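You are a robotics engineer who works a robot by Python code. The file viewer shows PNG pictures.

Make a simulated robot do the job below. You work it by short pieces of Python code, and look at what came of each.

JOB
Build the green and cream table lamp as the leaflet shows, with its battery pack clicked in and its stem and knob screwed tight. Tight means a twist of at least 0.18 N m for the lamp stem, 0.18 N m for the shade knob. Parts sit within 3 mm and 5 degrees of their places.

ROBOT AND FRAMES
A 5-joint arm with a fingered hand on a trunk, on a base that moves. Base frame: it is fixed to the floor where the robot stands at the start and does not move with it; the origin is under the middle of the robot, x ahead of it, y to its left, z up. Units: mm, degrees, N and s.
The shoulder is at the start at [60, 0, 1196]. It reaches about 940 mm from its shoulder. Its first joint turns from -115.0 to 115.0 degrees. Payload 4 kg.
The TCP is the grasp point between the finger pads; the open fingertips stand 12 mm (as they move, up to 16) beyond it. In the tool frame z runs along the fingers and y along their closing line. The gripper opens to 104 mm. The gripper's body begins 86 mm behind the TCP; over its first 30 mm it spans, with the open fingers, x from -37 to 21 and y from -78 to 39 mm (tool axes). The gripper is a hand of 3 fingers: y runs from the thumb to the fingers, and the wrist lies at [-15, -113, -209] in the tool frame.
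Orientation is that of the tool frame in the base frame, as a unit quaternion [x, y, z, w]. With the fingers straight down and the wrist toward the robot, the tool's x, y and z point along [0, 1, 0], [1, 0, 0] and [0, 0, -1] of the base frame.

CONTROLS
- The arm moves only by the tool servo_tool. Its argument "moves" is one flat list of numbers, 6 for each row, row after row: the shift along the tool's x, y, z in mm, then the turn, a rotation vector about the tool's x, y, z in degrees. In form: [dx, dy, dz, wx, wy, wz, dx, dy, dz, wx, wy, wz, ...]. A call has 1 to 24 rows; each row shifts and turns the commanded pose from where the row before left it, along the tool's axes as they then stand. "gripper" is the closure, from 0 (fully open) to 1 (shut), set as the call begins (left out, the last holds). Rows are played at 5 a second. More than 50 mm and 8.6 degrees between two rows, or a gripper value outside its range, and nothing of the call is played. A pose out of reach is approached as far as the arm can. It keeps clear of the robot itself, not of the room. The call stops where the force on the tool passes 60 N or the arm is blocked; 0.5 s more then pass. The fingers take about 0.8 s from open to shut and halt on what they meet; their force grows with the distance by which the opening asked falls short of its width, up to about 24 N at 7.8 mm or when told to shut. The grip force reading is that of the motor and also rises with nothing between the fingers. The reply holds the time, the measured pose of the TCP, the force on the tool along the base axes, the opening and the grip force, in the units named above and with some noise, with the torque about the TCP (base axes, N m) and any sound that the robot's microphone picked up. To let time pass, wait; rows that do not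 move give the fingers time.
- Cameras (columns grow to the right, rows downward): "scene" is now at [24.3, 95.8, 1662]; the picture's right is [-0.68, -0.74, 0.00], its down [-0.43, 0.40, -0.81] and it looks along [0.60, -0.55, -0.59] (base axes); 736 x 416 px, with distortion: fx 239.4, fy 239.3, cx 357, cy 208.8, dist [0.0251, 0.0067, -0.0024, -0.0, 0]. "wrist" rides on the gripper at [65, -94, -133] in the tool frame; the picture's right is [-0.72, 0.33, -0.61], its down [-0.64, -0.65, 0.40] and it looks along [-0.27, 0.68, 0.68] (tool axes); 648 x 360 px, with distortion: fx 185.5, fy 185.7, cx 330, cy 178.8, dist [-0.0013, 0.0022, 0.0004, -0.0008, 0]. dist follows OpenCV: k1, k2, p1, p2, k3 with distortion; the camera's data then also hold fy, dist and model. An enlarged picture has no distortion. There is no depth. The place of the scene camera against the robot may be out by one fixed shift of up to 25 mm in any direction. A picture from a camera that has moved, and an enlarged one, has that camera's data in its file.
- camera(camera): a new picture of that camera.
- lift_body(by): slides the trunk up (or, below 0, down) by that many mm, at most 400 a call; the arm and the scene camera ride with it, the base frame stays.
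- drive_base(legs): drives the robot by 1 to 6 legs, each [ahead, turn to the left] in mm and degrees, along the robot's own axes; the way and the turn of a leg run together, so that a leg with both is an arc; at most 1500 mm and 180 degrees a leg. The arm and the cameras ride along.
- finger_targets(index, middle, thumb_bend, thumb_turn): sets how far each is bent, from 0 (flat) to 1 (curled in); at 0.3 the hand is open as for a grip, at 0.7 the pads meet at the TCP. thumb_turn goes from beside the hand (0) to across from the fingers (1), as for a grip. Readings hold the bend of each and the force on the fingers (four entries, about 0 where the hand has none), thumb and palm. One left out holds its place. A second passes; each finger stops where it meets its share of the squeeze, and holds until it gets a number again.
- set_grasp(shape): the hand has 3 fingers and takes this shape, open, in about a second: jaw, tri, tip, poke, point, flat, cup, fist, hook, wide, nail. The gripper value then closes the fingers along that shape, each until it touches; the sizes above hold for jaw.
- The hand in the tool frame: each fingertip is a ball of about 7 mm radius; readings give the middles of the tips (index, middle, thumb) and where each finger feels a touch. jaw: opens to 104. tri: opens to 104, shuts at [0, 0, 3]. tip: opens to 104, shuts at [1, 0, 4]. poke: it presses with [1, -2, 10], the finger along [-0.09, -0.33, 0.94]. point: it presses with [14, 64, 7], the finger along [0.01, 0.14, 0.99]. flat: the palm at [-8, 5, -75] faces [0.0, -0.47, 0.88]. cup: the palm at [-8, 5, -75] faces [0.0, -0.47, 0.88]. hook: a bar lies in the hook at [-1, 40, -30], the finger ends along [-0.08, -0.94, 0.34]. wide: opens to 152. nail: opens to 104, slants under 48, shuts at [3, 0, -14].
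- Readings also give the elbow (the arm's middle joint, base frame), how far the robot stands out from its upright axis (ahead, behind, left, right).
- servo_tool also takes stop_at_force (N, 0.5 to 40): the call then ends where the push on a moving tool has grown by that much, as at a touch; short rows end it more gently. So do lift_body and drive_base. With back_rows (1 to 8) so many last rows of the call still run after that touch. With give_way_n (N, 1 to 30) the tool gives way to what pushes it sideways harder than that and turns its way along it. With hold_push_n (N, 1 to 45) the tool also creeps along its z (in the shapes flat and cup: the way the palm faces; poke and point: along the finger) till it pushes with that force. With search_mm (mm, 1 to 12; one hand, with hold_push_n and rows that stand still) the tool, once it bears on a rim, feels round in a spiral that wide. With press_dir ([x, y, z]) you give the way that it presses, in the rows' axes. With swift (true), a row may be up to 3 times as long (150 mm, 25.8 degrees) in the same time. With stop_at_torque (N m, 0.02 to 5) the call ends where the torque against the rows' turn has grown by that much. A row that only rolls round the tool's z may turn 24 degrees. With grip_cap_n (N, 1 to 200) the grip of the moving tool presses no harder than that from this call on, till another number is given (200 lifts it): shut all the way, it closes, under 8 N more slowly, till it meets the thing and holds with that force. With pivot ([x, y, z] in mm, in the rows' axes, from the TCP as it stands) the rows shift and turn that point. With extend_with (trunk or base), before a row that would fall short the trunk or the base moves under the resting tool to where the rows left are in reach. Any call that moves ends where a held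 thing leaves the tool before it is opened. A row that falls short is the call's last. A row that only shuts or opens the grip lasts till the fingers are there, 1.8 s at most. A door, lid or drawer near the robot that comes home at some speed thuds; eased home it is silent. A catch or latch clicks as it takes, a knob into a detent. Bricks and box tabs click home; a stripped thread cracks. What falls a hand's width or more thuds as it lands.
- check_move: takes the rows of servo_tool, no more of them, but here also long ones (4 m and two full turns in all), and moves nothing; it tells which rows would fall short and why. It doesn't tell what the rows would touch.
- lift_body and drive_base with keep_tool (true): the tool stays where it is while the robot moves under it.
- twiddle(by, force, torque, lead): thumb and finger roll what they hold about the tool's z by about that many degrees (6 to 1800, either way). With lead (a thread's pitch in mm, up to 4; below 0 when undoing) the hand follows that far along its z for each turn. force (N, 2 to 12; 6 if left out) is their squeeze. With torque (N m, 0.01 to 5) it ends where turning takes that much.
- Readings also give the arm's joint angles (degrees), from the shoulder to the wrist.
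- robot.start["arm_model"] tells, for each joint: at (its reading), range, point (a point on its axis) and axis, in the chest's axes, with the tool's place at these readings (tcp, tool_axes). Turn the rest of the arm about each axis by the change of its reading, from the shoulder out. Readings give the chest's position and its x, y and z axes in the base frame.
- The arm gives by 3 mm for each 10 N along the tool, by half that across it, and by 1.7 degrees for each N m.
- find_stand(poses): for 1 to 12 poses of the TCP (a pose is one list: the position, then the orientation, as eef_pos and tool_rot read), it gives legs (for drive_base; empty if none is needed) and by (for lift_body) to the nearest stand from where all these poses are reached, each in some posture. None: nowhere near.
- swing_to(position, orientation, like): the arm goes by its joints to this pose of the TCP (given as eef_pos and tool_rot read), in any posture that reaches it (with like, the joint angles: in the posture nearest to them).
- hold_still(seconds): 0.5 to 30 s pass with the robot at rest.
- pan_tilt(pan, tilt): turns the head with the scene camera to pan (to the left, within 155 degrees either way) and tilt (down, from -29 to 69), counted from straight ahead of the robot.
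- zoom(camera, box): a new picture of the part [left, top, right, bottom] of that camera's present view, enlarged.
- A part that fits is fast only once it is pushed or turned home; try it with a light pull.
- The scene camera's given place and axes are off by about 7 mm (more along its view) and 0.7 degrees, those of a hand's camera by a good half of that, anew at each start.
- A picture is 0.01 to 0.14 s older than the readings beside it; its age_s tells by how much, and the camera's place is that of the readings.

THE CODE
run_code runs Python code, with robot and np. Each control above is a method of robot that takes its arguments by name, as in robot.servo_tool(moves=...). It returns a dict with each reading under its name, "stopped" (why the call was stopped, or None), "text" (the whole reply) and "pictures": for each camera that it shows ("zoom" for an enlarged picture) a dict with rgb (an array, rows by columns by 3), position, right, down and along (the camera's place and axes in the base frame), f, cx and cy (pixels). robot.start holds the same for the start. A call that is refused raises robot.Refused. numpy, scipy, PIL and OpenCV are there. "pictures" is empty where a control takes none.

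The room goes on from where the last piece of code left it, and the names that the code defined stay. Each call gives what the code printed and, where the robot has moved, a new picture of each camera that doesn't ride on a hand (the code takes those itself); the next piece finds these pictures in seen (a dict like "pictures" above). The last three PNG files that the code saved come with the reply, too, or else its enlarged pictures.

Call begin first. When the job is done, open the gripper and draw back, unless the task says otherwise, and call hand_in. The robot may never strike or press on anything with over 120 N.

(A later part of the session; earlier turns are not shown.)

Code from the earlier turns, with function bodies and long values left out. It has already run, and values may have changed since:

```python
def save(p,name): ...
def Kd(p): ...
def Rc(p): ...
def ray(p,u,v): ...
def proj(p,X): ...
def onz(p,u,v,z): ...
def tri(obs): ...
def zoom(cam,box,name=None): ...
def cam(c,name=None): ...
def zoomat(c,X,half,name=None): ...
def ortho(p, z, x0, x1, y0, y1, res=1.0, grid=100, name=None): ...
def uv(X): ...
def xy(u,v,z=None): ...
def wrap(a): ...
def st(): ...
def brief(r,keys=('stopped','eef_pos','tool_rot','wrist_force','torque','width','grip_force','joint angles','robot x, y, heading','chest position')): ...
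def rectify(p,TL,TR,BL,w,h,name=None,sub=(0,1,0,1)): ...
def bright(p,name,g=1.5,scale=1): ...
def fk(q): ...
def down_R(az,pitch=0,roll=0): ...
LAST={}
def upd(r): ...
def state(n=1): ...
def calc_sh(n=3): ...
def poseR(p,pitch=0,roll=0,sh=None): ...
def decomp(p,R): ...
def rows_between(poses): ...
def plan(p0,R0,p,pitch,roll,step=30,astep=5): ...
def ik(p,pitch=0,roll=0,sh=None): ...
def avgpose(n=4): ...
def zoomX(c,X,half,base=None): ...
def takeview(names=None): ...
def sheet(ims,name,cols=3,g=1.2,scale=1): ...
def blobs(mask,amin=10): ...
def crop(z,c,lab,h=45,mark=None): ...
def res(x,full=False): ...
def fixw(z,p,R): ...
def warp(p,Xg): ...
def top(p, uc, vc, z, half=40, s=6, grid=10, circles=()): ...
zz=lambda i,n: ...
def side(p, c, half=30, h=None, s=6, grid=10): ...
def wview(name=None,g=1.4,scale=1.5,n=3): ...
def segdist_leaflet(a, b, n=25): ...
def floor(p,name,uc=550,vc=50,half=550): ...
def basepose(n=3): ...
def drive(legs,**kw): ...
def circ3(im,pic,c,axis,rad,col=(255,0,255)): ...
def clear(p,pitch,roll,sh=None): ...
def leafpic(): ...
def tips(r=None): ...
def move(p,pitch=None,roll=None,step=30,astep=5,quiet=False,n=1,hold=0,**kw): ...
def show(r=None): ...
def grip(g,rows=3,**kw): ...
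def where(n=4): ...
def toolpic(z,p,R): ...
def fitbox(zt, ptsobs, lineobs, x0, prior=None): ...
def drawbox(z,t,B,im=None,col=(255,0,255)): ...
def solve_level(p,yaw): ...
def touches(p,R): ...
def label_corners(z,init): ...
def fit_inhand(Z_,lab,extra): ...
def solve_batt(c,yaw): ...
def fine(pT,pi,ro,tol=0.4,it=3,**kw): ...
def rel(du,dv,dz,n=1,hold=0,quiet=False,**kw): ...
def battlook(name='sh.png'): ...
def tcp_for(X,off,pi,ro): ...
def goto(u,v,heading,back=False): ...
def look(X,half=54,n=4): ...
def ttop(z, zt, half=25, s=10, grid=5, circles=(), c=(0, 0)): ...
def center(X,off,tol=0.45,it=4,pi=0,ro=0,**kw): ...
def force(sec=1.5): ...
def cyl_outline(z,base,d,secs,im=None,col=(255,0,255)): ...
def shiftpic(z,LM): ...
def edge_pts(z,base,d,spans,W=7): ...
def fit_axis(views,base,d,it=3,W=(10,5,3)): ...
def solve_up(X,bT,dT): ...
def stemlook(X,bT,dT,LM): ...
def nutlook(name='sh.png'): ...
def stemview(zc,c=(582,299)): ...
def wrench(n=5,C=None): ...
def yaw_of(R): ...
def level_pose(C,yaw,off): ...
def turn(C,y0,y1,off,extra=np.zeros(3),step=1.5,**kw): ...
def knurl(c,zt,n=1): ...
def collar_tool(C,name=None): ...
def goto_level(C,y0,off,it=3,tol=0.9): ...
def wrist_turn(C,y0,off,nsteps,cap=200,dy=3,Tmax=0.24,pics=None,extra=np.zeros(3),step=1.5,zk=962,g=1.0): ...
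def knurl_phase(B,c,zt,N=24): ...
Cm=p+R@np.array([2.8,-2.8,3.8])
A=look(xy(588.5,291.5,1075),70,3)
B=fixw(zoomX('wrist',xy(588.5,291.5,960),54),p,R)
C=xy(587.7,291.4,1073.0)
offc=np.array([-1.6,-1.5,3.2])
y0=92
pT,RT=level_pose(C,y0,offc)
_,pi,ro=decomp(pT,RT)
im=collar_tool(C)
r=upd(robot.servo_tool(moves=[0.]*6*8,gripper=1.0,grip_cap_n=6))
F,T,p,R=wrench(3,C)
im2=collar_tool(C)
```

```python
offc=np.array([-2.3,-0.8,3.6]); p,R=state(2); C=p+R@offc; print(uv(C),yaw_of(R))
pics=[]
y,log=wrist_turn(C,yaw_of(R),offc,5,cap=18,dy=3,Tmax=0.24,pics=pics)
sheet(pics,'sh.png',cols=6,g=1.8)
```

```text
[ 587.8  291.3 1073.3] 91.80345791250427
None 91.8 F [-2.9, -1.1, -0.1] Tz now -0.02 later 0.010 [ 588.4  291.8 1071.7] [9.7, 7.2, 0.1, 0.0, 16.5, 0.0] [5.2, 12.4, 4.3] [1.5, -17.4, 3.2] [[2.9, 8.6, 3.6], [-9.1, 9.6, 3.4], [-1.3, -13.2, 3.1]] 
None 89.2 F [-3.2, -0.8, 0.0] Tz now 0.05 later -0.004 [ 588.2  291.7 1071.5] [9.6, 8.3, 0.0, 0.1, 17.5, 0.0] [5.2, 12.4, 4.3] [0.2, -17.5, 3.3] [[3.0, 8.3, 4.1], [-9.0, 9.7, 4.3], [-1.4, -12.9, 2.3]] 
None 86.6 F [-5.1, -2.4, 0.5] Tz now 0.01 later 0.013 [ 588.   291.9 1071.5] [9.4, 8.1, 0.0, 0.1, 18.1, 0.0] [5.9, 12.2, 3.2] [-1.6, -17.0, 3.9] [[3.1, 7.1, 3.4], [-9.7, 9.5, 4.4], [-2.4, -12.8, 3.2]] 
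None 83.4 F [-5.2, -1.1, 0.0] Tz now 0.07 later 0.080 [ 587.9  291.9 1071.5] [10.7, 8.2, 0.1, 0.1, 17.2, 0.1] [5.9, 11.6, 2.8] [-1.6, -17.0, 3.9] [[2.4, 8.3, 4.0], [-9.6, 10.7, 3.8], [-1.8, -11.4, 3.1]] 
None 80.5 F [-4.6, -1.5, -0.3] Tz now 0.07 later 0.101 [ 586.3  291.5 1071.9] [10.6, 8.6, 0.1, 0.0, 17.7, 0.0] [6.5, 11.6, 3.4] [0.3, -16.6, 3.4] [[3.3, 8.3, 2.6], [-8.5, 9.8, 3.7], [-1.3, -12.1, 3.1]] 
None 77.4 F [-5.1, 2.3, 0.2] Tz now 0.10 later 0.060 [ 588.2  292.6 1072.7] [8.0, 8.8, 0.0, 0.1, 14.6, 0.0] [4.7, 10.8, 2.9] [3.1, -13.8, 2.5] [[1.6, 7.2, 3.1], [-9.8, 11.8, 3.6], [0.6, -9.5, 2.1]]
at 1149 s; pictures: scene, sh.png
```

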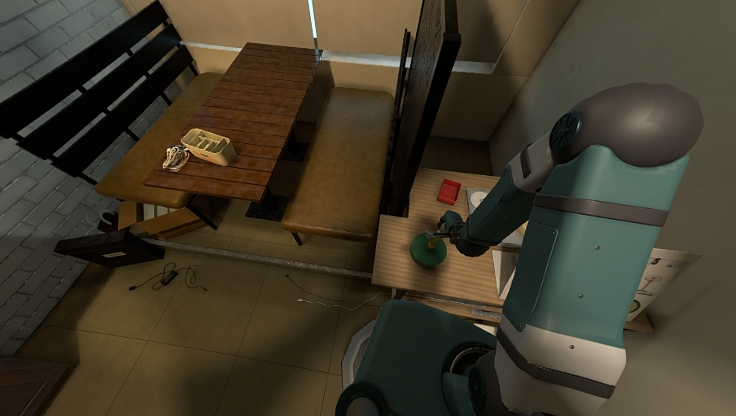

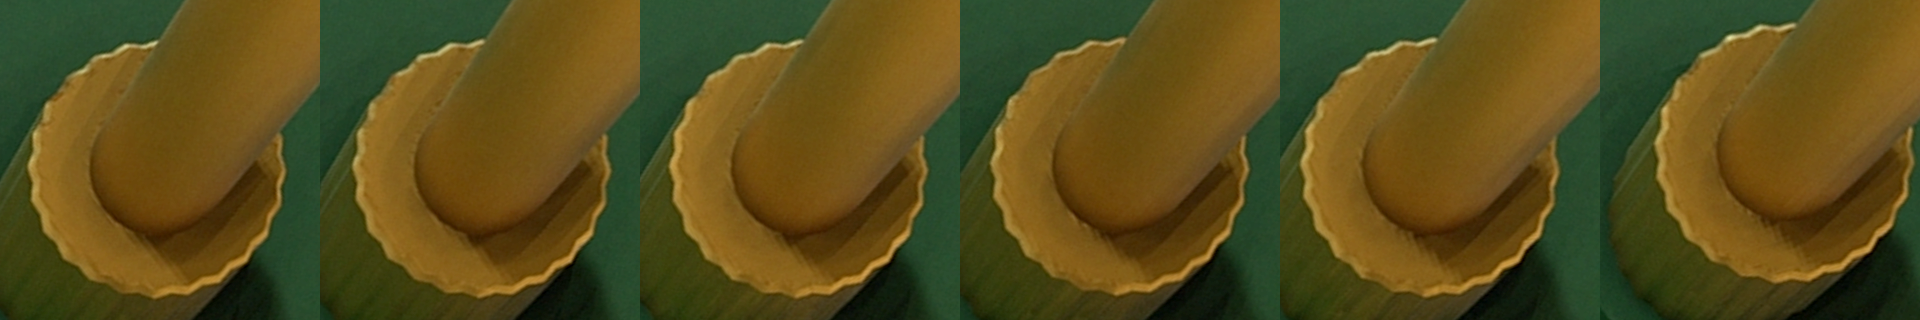

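```python
print(LAST['text'])
im=collar_tool(C)
A,B=stemview(1075.5,(590,293)); print(knurl_phase(B,(590,293),961.7))
print(LAST['text'])
```

```text
time: 1148.9
eef_pos: [646.3, -112.7, 1076.6]
tool_rot: [0.415, 0.908, 0.028, -0.054]
wrist_force: [-2.0, 5.2, 0.1]
mean force: [-2.24, 5.25, 0.14]
torque: [-0.05, 0.01, 0.06]
width: 13.5
grip_force: 18.1
shape: jaw
bend: [0.68, 0.64, 0.64, 1.0]
finger forces: [8.0, 8.8, 0.0, 0.1, 14.6, 0.0]
fingertips: [[4.7, 10.8, 2.9], [-11.0, 15.1, 3.9], [3.1, -13.8, 2.5]]
touch: [[1.6, 7.2, 3.1], [-9.8, 11.8, 3.6], [0.6, -9.5, 2.1]]
joint angles: [-12.4, 42.8, 0.0, 138.4, 0.0, -39.1, 11.6]
elbow: [565.7, -243.8, 1638.0]
trunk travel left (down, up): [-926.0, 64.0]
robot x, y, heading: [353.6, -478.3, 37.6]
stands out: [509.0, 286.0, 326.0, 326.0]
chest position: [353.9, -476.9, 1414.6]
chest axes: [[0.7916, 0.611, -0.0002], [-0.611, 0.7916, -0.0008], [-0.0003, 0.0008, 1.0]]
head pan, tilt: [24.9, 60.1]
stops so far: 1
collar top in tool (model) [-1.5 -3.1  2.2] pinch at [ 588.9  293.4 1073.9] [[1.8, 5.8, 1.8], [-10.0, 12.5, 3.0], [-1.5, -9.4, 1.8]]
tcp [ 587.2  294.5 1077.7] [-5.49, 1.37, 0.03] [[5.7, 9.2, 3.2], [-10.3, 16.5, 4.0], [0.8, -13.7, 2.8]] [[1.9, 5.4, 1.5], [-9.9, 12.2, 3.5], [-0.6, -9.5, 1.7]]
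(-4.2, 1.8, [592.2, 293.6])
time: 1153.5
eef_pos: [647.2, -112.5, 1077.7]
tool_rot: [0.415, 0.908, 0.028, -0.055]
wrist_force: [-3.6, 5.5, -0.5]
mean force: [-3.6, 4.37, 0.03]
torque: [0.0, 0.02, -0.03]
width: 13.7
grip_force: 17.6
shape: jaw
bend: [0.7, 0.63, 0.64, 1.0]
finger forces: [6.7, 11.4, 0.1, 0.1, 16.4, 0.0]
fingertips: [[5.7, 9.2, 3.2], [-10.3, 16.5, 4.0], [0.8, -13.7, 2.8]]
touch: [[1.9, 5.4, 1.5], [-9.9, 12.2, 3.5], [-0.6, -9.5, 1.7]]
joint angles: [-12.4, 42.8, 0.0, 138.3, 0.0, -39.0, 11.7]
elbow: [567.4, -245.0, 1635.7]
trunk travel left (down, up): [-926.0, 64.0]
robot x, y, heading: [353.6, -478.3, 37.6]
stands out: [509.0, 286.0, 326.0, 326.0]
chest position: [353.7, -477.0, 1414.6]
chest axes: [[0.7916, 0.611, 0.0], [-0.611, 0.7916, -0.0009], [-0.0005, 0.0007, 1.0]]
head pan, tilt: [24.9, 60.1]
stops so far: 1
at 1154 s; pictures: scene, sh.png, sh2.png
```

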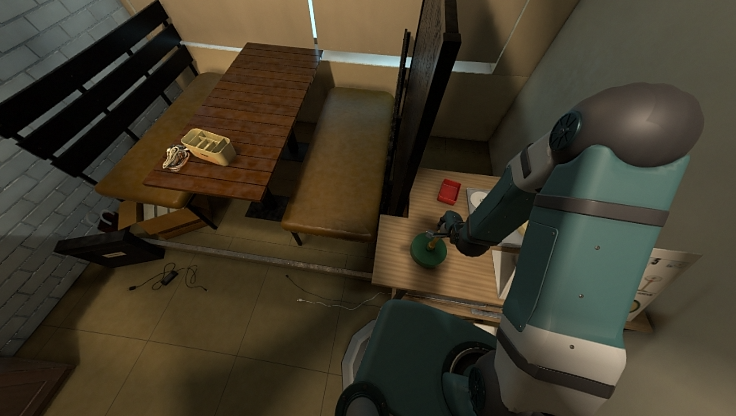

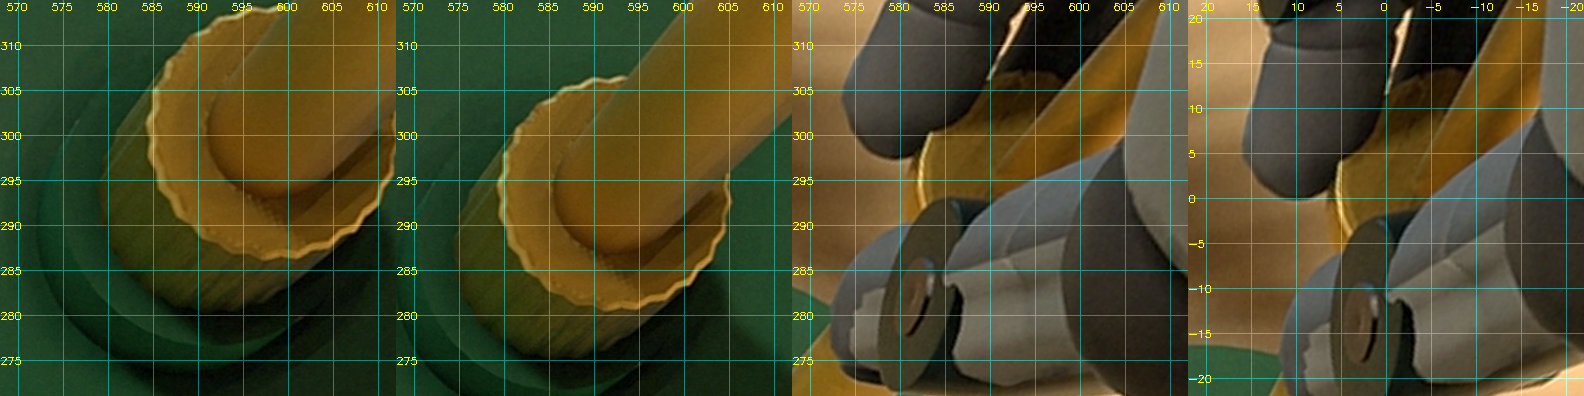

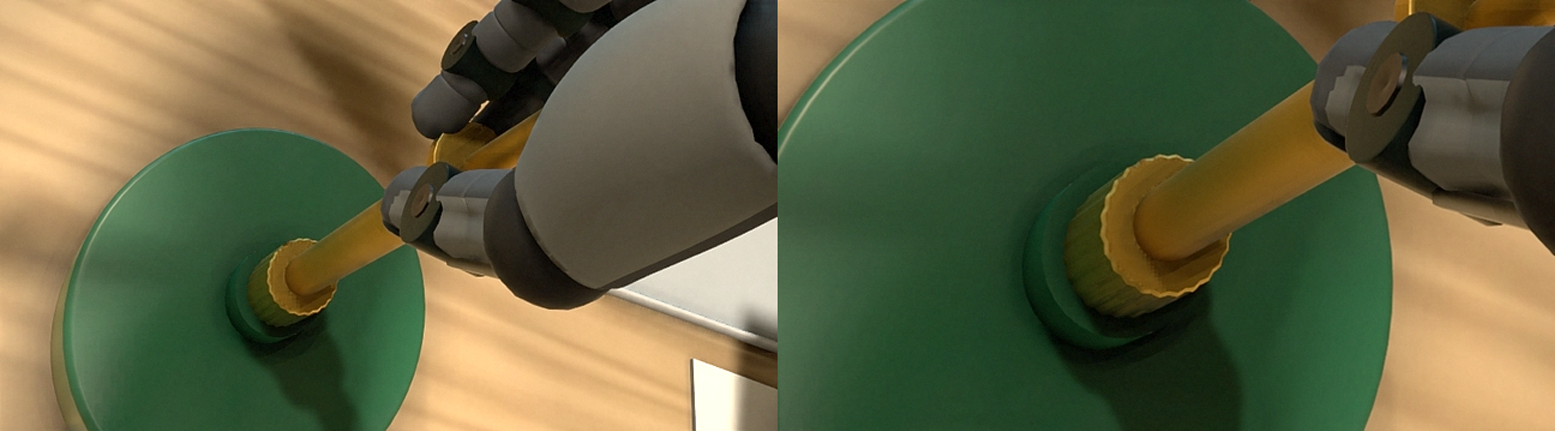

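```python
grip(0.5,4,grip_cap_n=8)
rel(3,0,8,n=2,stop_at_force=3,quiet=True)
rel(0,0,64,n=7,stop_at_force=3)
A=look(xy(592,293,1075),70,3); p,R=A['pR']; B=fixw(zoomX('wrist',xy(592,293,960),54),p,R)
print(knurl_phase(B,(592,293),961.7))
sheet([top(B,592,293,961.7,22,9,5),top(A,592,293,1075.5,22,9,5),top(A,592,293,1124.5,22,9,5)],'sh.png',cols=3,g=1.8)
Cn=xy(592,293.5,951); offn=np.array([-2.0,-1.0,3.4])
for yaw in [60,56,52,48,44,40,36,130,126,122,118,114]:
    try:
        pT,RT=level_pose(Cn,yaw,offn); _,pi,ro=decomp(pT,RT); s=ik(pT,pi,ro); up=RT.T@[0,0,1.]
        print(yaw,round(yaw_of(RT),1),'pi,ro',round(pi,1),round(ro,1),'tilt',round(np.degrees(np.arctan2(up[0],-up[2])),1),s['q'].round(0),s['ok'],'wrist',uv(s['w']),'clear',clear(pT,pi,ro))
    except Exception as e: print(yaw,e)
```

```text
t=1155.9 stop=None uvz=[ 587.7  293.5 1076.9] az/p/r=[50.2  0.9 11.6] F=[0.5, 0.1, 0.5] T=[0.0, -0.02, 0.01] w=51.2 g=0.1 ff=[0.1, 0.0, 0.1, 0.1, 0.1, 0.0] {'mean force': [-1.27, 1.38, 0.29], 'stops so far': 1}
t=1161.0 stop=None uvz=[ 592.2  292.6 1148.8] az/p/r=[49.5  0.8 11.6] F=[0.6, 0.1, 0.0] T=[0.0, 0.02, -0.01] w=51.2 g=0.1 ff=[0.1, 0.0, 0.1, 0.0, 0.0, 0.0] {'stops so far': 1}
(-4.0, 1.8, [590.8, 292.2])
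60 60.0 pi,ro 4.5 31.6 tilt 20.3 [ 70. 127. -58.] True wrist [ 610.3  153.  1145.8] clear 188.05298043487997
56 56.0 pi,ro 6.2 36.6 tilt 24.1 [ 71. 127. -61.] True wrist [ 610.9  145.  1139.8] clear 186.44905002311083
52 52.0 pi,ro 8.3 41.8 tilt 28.3 [ 73. 127. -65.] True wrist [ 611.2  135.7 1132. ] clear 185.1416630934668
48 48.0 pi,ro 11.0 47.3 tilt 33.1 [ 75. 127. -70.] True wrist [ 611.1  124.9 1122. ] clear 184.17100781204542
44 44.0 pi,ro 14.5 53.1 tilt 38.7 [ 78. 126. -76.] True wrist [ 610.6  112.3 1108.6] clear 183.58285639977396
40 40.0 pi,ro 19.1 59.6 tilt 45.7 [ 82. 125. -83.] True wrist [ 609.6   97.5 1090. ] clear 183.43377956404964
36 36.0 pi,ro 25.9 67.3 tilt 55.2 [ 88. 122. -93.] True wrist [ 608.    80.1 1061.7] clear 183.815698951447
130 130.0 pi,ro 12.8 -50.4 tilt -36.0 [ 73. 127. -70.] True wrist [ 576.7  133.8 1130.7] clear 213.1740762345626
126 126.0 pi,ro 9.8 -45.1 tilt -31.1 [ 71. 127. -65.] True wrist [ 578.4  144.6 1139.8] clear 215.94796670306127
122 122.0 pi,ro 7.5 -40.0 tilt -26.8 [ 69. 127. -61.] True wrist [ 580.3  153.5 1146.7] clear 218.93398431451888
118 118.0 pi,ro 5.6 -35.1 tilt -22.9 [ 68. 126. -57.] True wrist [ 582.4  161.  1151.9] clear 222.11163868112666
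114 114.0 pi,ro 4.1 -30.3 tilt -19.4 [ 67. 126. -55.] True wrist [ 584.5  167.  1155.9] clear 222.77303096337863
at 1163 s; pictures: scene, sh.png
```

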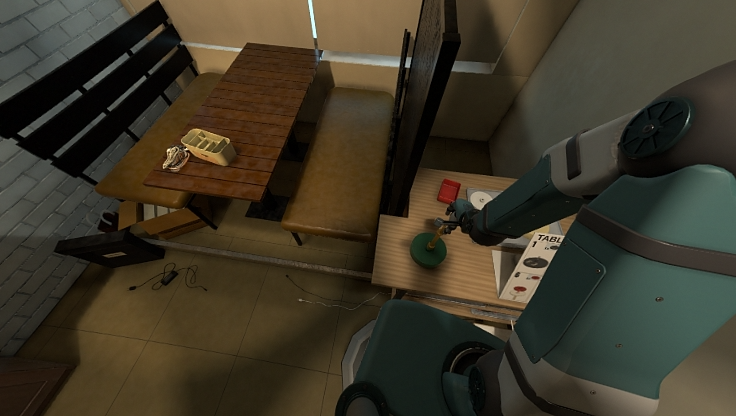

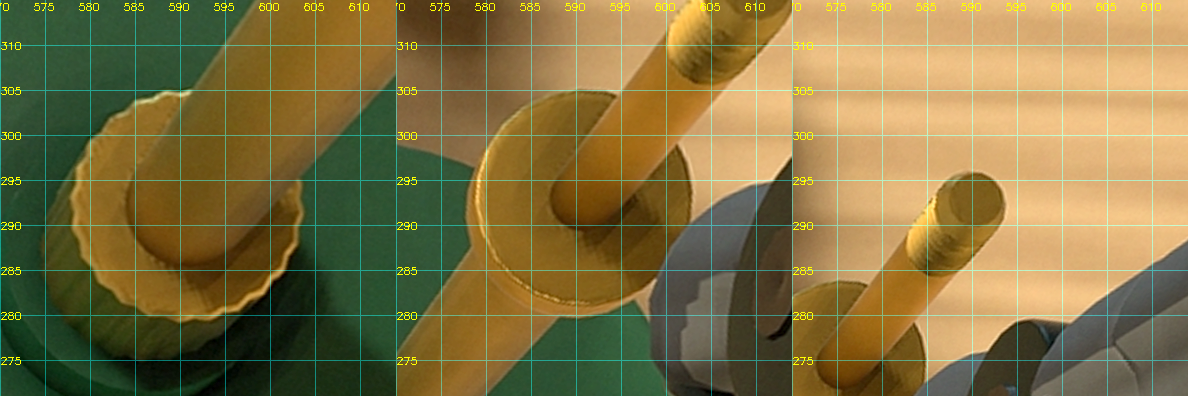

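```python
Cn=xy(591.0,292.7,951.5); offn=np.array([-1.8,-0.8,3.5]); y0=53
pT,RT=level_pose(Cn,y0,offn); _,pi,ro=decomp(pT,RT); print(uv(pT),pi,ro)
pa=pT-70*RT[:,2]
move(pa+[0,0,150],pi,ro,step=12,astep=4,stop_at_force=4)
move(pa,pi,ro,step=15,stop_at_force=3)
move(pT-22*RT[:,2],pi,ro,step=8,stop_at_force=3)
A=look(Cn,70,3); p,R=A['pR']; print(R.T@(Cn-p)); print(knurl_phase(A,(591,292.7),961.7))
W=robot.camera(camera='wrist')['pictures']['wrist']; S=zoomX('scene',xy(591,293,1020),50)
sheet([A,W,S,top(A,591,292.7,961.7,20,9,5)],'sh2.png',cols=2,g=1.7,scale=1.2)
```

```text
[591.5 293.3 955.4] 7.795041017069636 40.6289884020037
t=1165.0 stop=None uvz=[ 602.6  284.2 1155.8] az/p/r=[47.   3.9 24.7] F=[0.4, 0.0, 0.8] T=[0.01, 0.0, 0.0] w=51.2 g=0.0 ff=[0.0, 0.0, 0.0, 0.1, 0.1, 0.0] {'out of reach, approached as far as the arm can': 'row 5 (row 5: joint 3 at its end (1 is at the shoulder); short by 6.0 mm and 4.0 degrees)', 'stops so far': 1}
t=1171.6 stop=None uvz=[ 617.5  274.8 1020.1] az/p/r=[43.8  7.5 40.4] F=[-0.1, 0.2, 0.5] T=[-0.01, -0.03, -0.02] w=51.2 g=0.1 ff=[0.1, 0.0, 0.0, 0.1, 0.0, 0.0] {'stops so far': 1}
t=1174.6 stop=None uvz=[599.2 287.3 973.9] az/p/r=[46.8  8.  41. ] F=[0.2, -0.4, 0.3] T=[-0.01, -0.02, 0.01] w=51.2 g=0.0 ff=[0.0, 0.0, 0.0, 0.1, 0.0, 0.0] {'stops so far': 1}
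[-1.7 -0.9 24.2]
(-4.0, 1.9, [590.4, 294.0])
at 1176 s; pictures: scene, sh2.png
```

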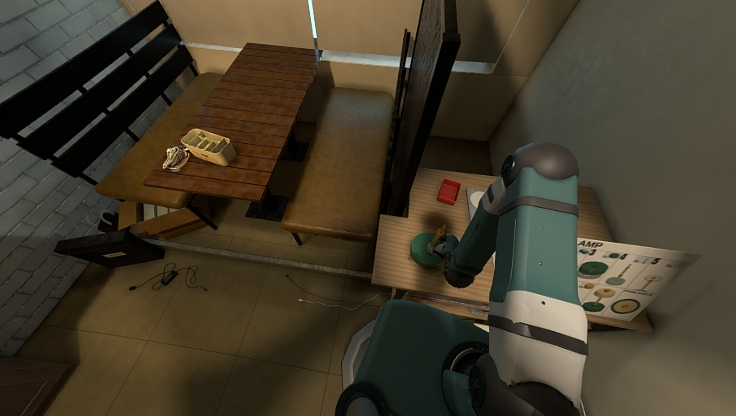

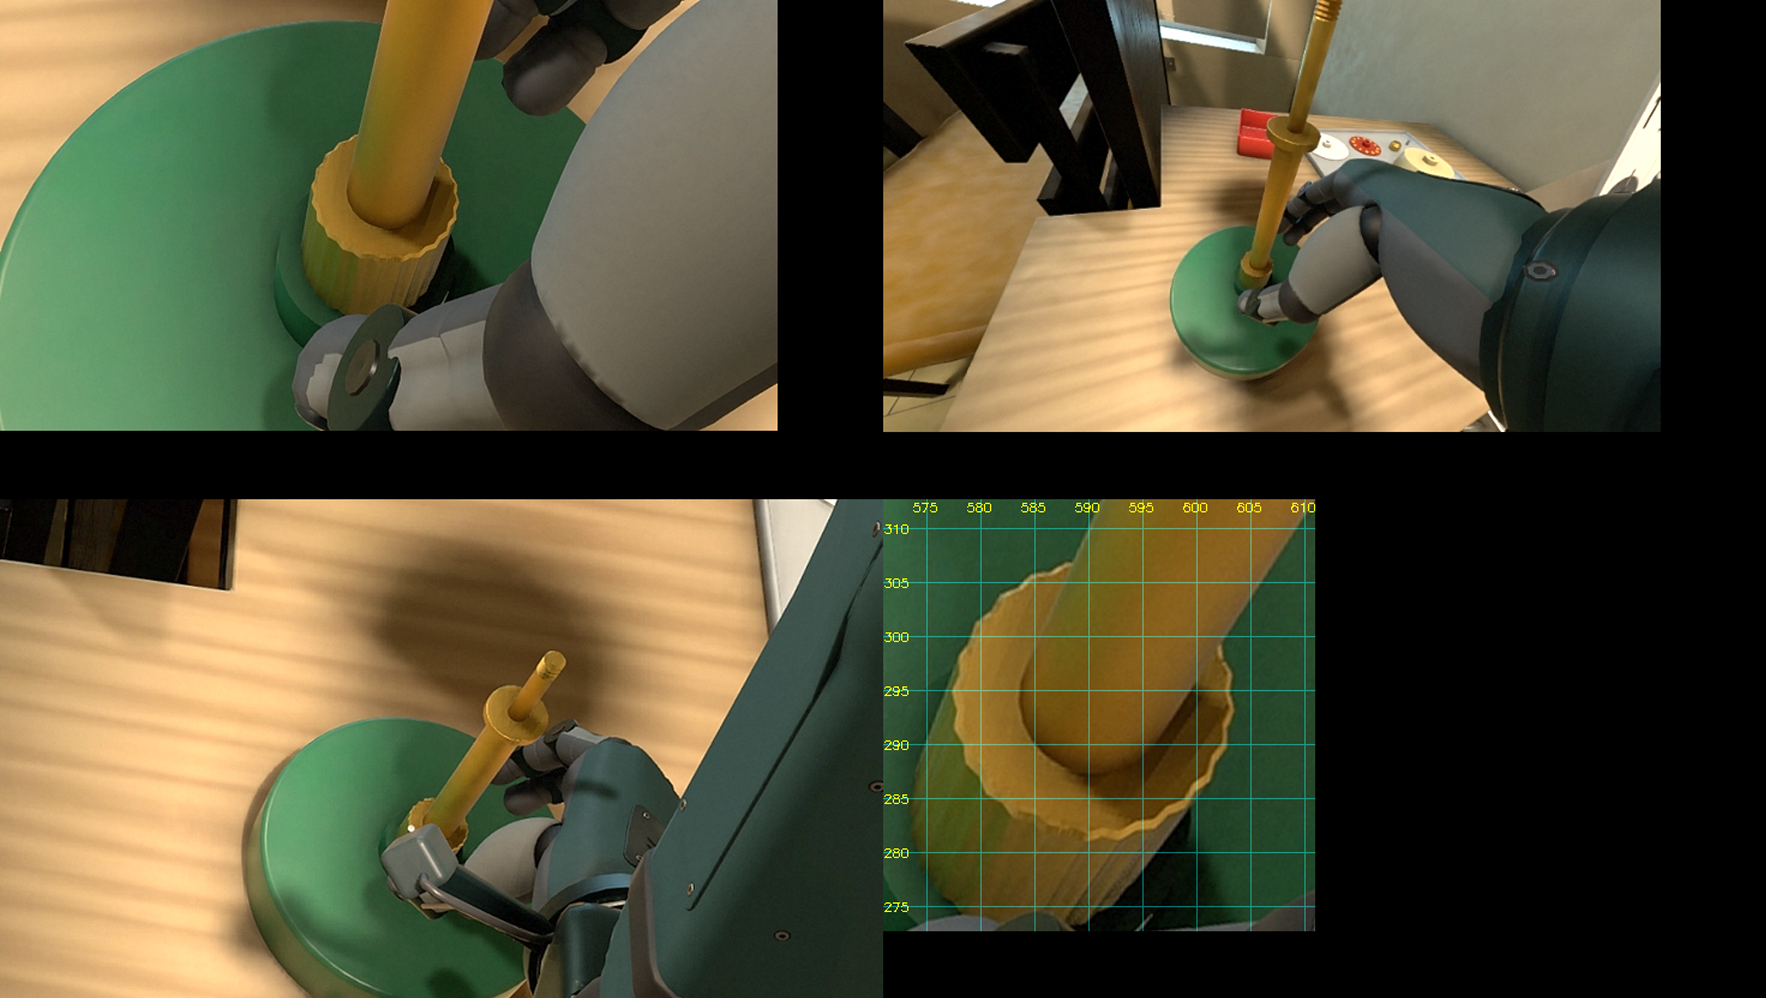

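```python
Cn=xy(590.6,293.3,951.5)
pT,RT=level_pose(Cn,y0,offn); _,pi,ro=decomp(pT,RT)
move(pT-3*RT[:,2],pi,ro,step=5,stop_at_force=3)
goto_level(Cn,y0,offn)
r=upd(robot.servo_tool(moves=[0.]*6*8,gripper=1.0,grip_cap_n=6)); show(r); print(LAST['fingertips'],LAST.get('touch'))
F,T,p,R=wrench(3,Cn); print(F,T,uv(p+R@offn),[None if t is None else uv(p+R@t) for t in LAST['touch']],tips())
A=look(Cn,60,1); print(knurl_phase(A,(591,292.7),961.7))
S=zoomX('scene',xy(591,293,1000),50)
sheet([A,S],'sh2.png',cols=2,g=1.7,scale=1.2)
```

```text
t=1177.8 stop=None uvz=[590.6 291.9 958. ] az/p/r=[48.   7.8 41.1] F=[-0.2, 0.1, -0.6] T=[0.03, -0.02, 0.01] w=51.2 g=0.1 ff=[0.1, 0.0, 0.0, 0.0, 0.0, 0.0] {'stops so far': 1}
pinch at [591.  293.6 951.8] 53.0 None
t=1187.7 stop=None uvz=[591.5 294.4 955.4] az/p/r=[47.9  8.  40.6] F=[-1.3, 1.1, 0.0] T=[0.02, -0.03, 0.0] w=17.7 g=5.9 ff=[3.6, 2.7, 0.1, 0.0, 6.5, 0.1] {'mean force': [0.05, 0.42, 0.15], 'touch': [[4.6, 7.9, 3.4], [-9.7, 11.3, 5.4], [0.4, -12.7, 3.8]], 'stops so far': 1}
[[6.6, 13.7, 4.4], [-11.7, 16.2, 4.6], [0.4, -19.2, 2.5]] [[4.6, 7.9, 3.4], [-9.7, 11.3, 5.4], [0.4, -12.7, 3.8]]
[-0.7  0.4  0. ] [ 0. -0. -0.] [591.  293.8 951.5] [array([592. , 304.3, 954.6]), array([602.7, 299.6, 947.1]), array([582.7, 285.3, 952.8])] [[593.5 310.1 954.6]
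 [607.9 302.4 946. ]
 [578.8 280.  953.3]]
(-4.1, 1.8, [591.6, 293.0])
at 1190 s; pictures: scene, sh2.png
```

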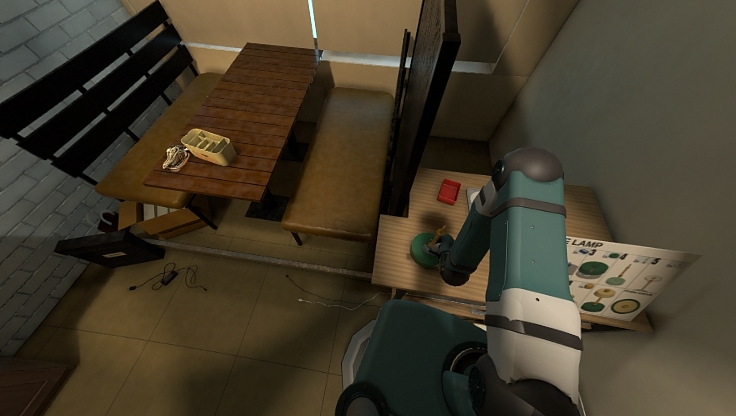

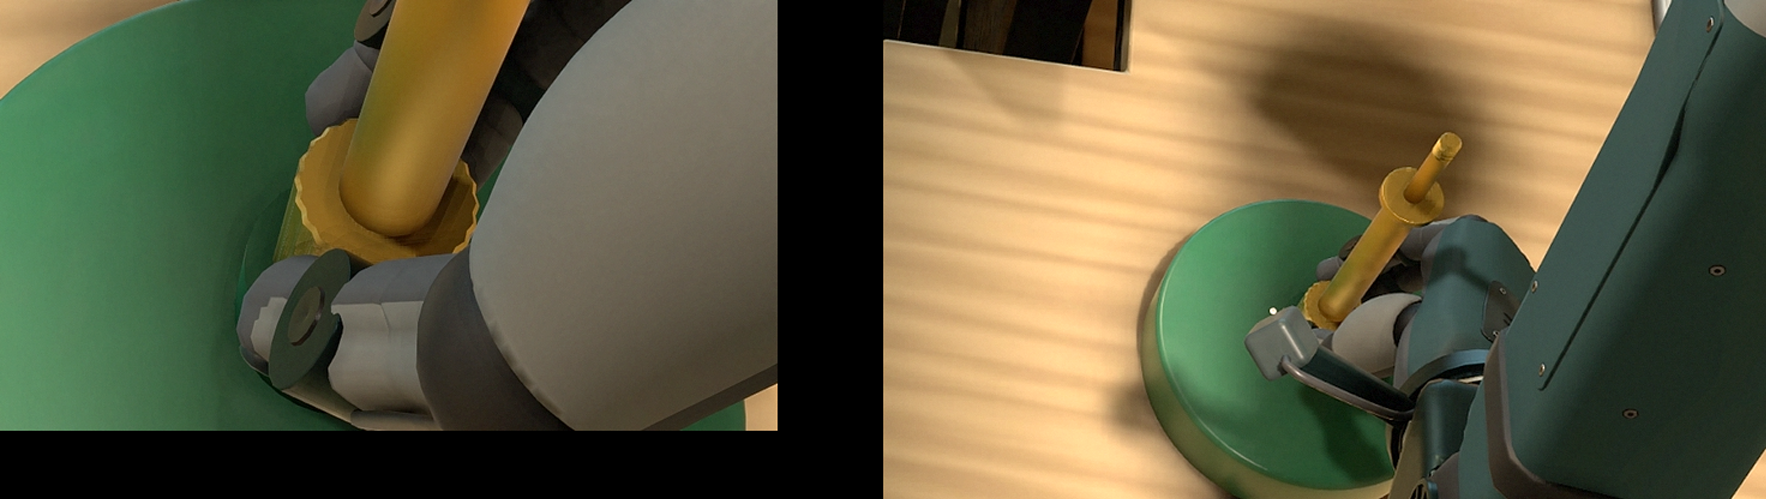

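```python
def fb_turn(Cax,off,nsteps,cap=22,dy=2,Tmax=0.24,k=3.0,kz=4.0,zk=961.7,phase=True,first=True,pre=np.zeros(3),bias=np.zeros(3),lim=1.5):
    if first: r=upd(robot.servo_tool(moves=[0.]*36,gripper=1.0,grip_cap_n=cap))
    log=[]; F,T,p,R=wrench(2,Cax); y=yaw_of(R); Cc=p+R@off; r=LAST
    for i in range(nsteps+1):
        if i:
            e=np.clip(np.array([F[0]/k,F[1]/k,F[2]/kz]),-lim,lim)*(np.abs(F)>0.7); ex=xy(*e)+bias+(pre if i==1 else 0)
            r=turn(Cc,y,y-dy,off,extra=ex,step=dy); Cc=Cc+ex; y-=dy
            Ti=r['torque'][2]; F,T,p,R=wrench(2,Cax)
        else: Ti=T[2]
        ph=''
        if phase:
            B=fixw(zoomX('wrist',np.array([Cax[0],Cax[1],zk]),54),p,R); ph=knurl_phase(B,tuple(uv(Cax)[:2]),zk)
        log.append((y,Ti,T[2]))
        print(r['stopped'],'yaw %.1f'%yaw_of(R),'F',F.round(1).tolist(),'Tz %.2f %.3f'%(Ti,T[2]),uv(p+R@off),LAST['finger forces'][:2],LAST['finger forces'][4],LAST['fingertips'],ph,r.get('heard',''))
        if T[2]>Tmax or np.linalg.norm(F[:2])>7 or abs(F[2])>15: break
    return log
Cn=xy(591.6,293,951.5)
log=fb_turn(Cn,offn,7,cap=22)
```

```text
None yaw 53.1 F [-1.7, 1.8, -0.1] Tz 0.04 0.038 [590.2 295.  951.5] [14.8, 8.5] 21.1 [[4.6, 13.3, 4.6], [-10.0, 15.8, 4.3], [0.0, -17.9, 3.5]] (-4.1, 1.6, [590.5, 293.7]) 
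None yaw 50.9 F [-0.4, 2.6, 0.3] Tz 0.03 0.048 [589.7 295.3 951.4] [14.1, 10.3] 20.3 [[4.6, 13.3, 4.6], [-10.0, 15.8, 4.3], [0.0, -17.9, 3.5]] (-4.2, 1.4, [590.7, 293.7]) 
None yaw 49.0 F [-3.6, 3.0, -0.3] Tz 0.08 -0.002 [590.9 296.3 950.7] [10.5, 9.6] 19.2 [[4.2, 11.8, 2.3], [-10.5, 14.0, 3.7], [1.8, -17.1, 2.7]] (-3.7, 1.3, [591.6, 292.8]) 
None yaw 47.0 F [-2.2, 1.5, 0.2] Tz 0.00 -0.011 [588.6 296.1 951.7] [7.3, 12.4] 17.9 [[6.3, 6.7, 3.1], [-12.1, 16.1, 3.8], [-0.6, -15.3, 2.1]] (-7.4, 1.9, [589.4, 293.8]) 
None yaw 45.1 F [-2.0, 2.0, 1.2] Tz 0.03 0.053 [588.4 296.8 952.9] [5.1, 16.1] 16.9 [[6.9, 4.7, 3.3], [-12.1, 16.1, 3.8], [-1.5, -13.5, 1.8]] (-4.6, 6.1, [588.6, 293.2]) 
None yaw 43.1 F [-3.5, 1.9, 2.9] Tz 0.01 0.003 [586.8 298.8 951.5] [6.6, 14.6] 17.6 [[6.6, 4.2, 1.6], [-11.5, 16.5, 3.5], [-0.1, -13.9, 1.5]] (-6.6, 3.9, [591.5, 294.5]) 
None yaw 41.0 F [-3.4, 3.2, 0.1] Tz 0.01 0.016 [586.1 299.1 953. ] [3.1, 11.5] 15.4 [[6.0, 1.7, 1.8], [-11.2, 15.0, 2.4], [0.4, -9.0, 1.3]] (-5.6, 1.3, [592.5, 293.2]) 
None yaw 39.1 F [-4.3, 3.5, 1.1] Tz 0.03 0.012 [583.9 300.2 953.9] [0.0, 0.0] 0.1 [[8.1, -3.1, 1.0], [-11.6, 5.9, 1.6], [-1.2, 0.2, -1.2]] (3.1, 0.3, [590.3, 289.2])
at 1204 s; pictures: scene, 1808_zoom.png, 1813_zoom.png, 1818_zoom.png
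```

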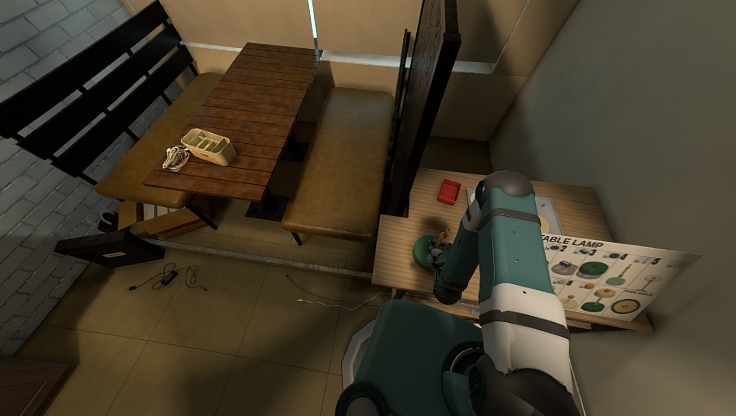

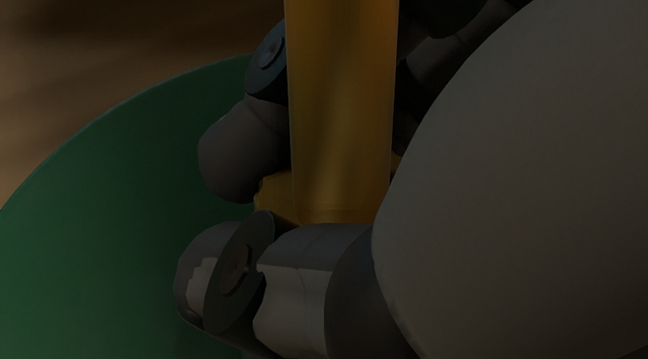

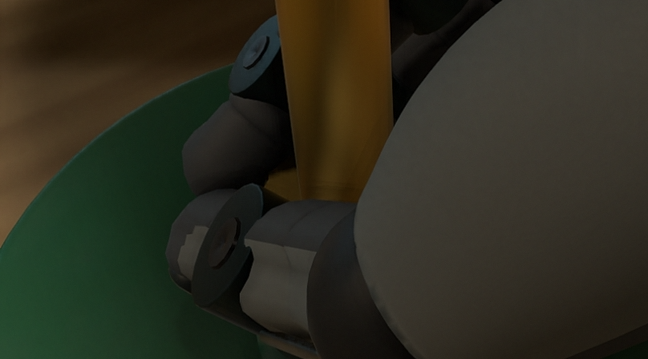

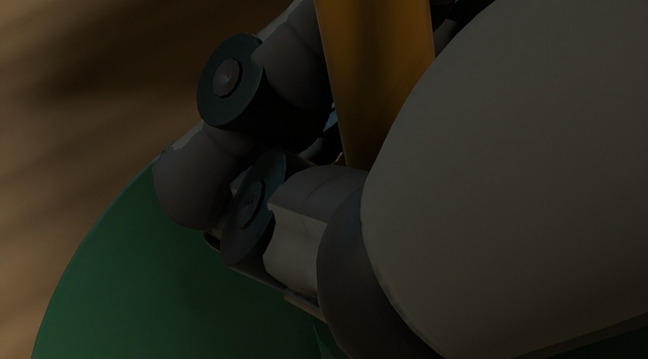

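```python
grip(0.5,4,grip_cap_n=8)
A=look(xy(592,293,951.5),70,3); p,R=A['pR']; print(uv(p),decomp(p,R),knurl_phase(A,(594,292),961.7))
S=zoomX('scene',xy(591,293,1000),50)
sheet([A,S,top(A,594,292,961.7,20,9,5)],'sh2.png',cols=2,g=1.7,scale=1.2)
```

```text
t=1207.3 stop=None uvz=[585.5 299.8 957.3] az/p/r=[48.4 22.4 63.3] F=[0.0, 0.3, 0.5] T=[-0.01, -0.01, -0.02] w=50.1 g=0.1 ff=[0.1, 0.0, 0.1, 0.0, 0.0, 0.0] {'mean force': [0.03, 0.43, 0.41], 'stops so far': 1}
[585.5 299.8 957.3] (np.float64(48.39005129256578), np.float64(22.377912214904512), np.float64(63.336163603311995)) (-2.2, 5.7, [593.9, 292.5])
at 1209 s; pictures: scene, sh2.png
```

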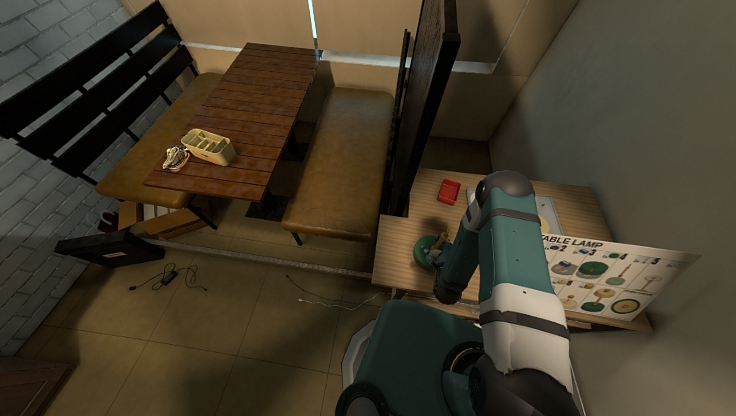

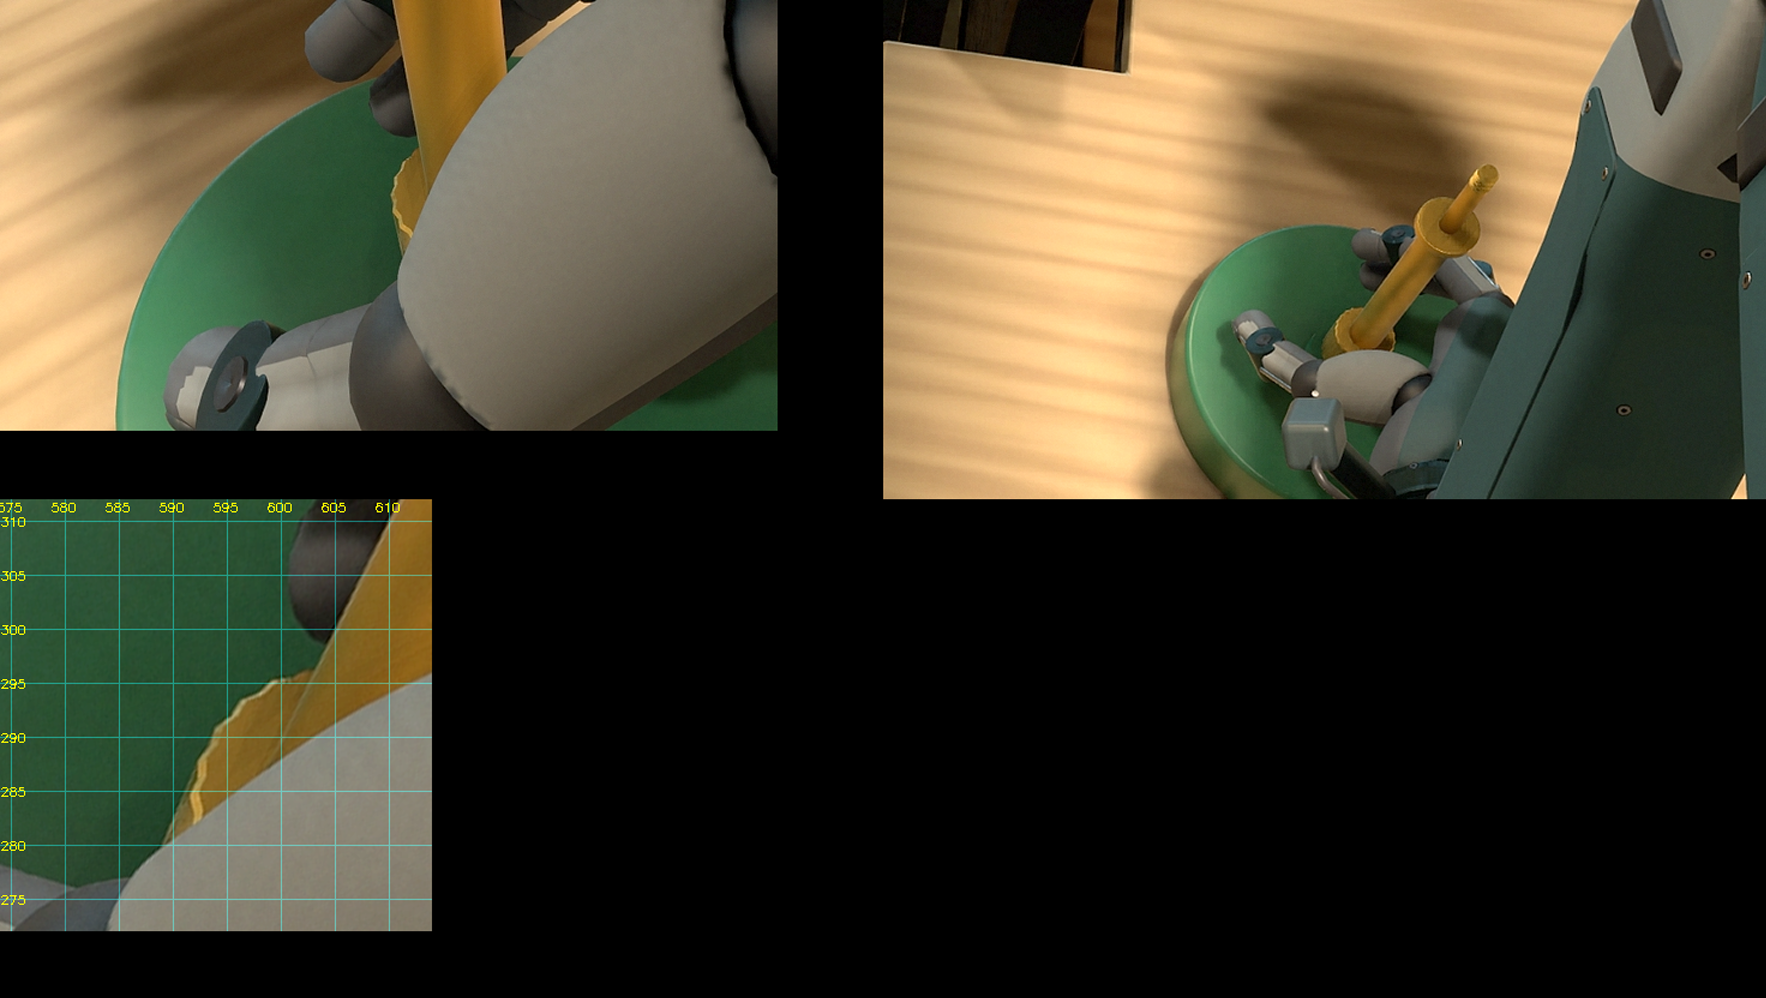

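```python
p,R=state(1); _,pi,ro=decomp(p,R)
Cn=xy(604.5,283.5,951.5)
pT,RT=level_pose(Cn,52,offn); _,pi2,ro2=decomp(pT,RT)
move(p+xy(18,-15,6),pi,ro,step=6,stop_at_force=3)
move(pT-16*RT[:,2],pi2,ro2,step=5,astep=3,stop_at_force=3)
A=look(Cn,60,3); p,R=A['pR']; print(R.T@(Cn-p)); print(knurl_phase(A,(604.5,283.5),961.7))
sheet([A,top(A,604.5,283.5,961.7,20,9,5)],'sh2.png',cols=2,g=1.7,scale=1.2)
```

```text
t=1211.5 stop=None uvz=[604.  283.1 961.7] az/p/r=[45.4 22.  63.4] F=[0.0, -0.3, 0.2] T=[0.02, 0.01, 0.01] w=50.1 g=0.0 ff=[0.0, 0.1, 0.0, 0.1, 0.1, 0.1] {'stops so far': 1}
t=1214.5 stop=None uvz=[610.2 280.1 971.1] az/p/r=[45.2  7.7 39.3] F=[0.0, 0.8, 0.1] T=[0.02, 0.02, -0.01] w=50.1 g=0.2 ff=[0.0, 0.0, 0.0, 0.0, 0.0, 0.0] {'stops so far': 1}
[-3.1 -1.6 20.2]
(-5.4, 1.9, [603.9, 283.4])
at 1216 s; pictures: scene, sh2.png
```

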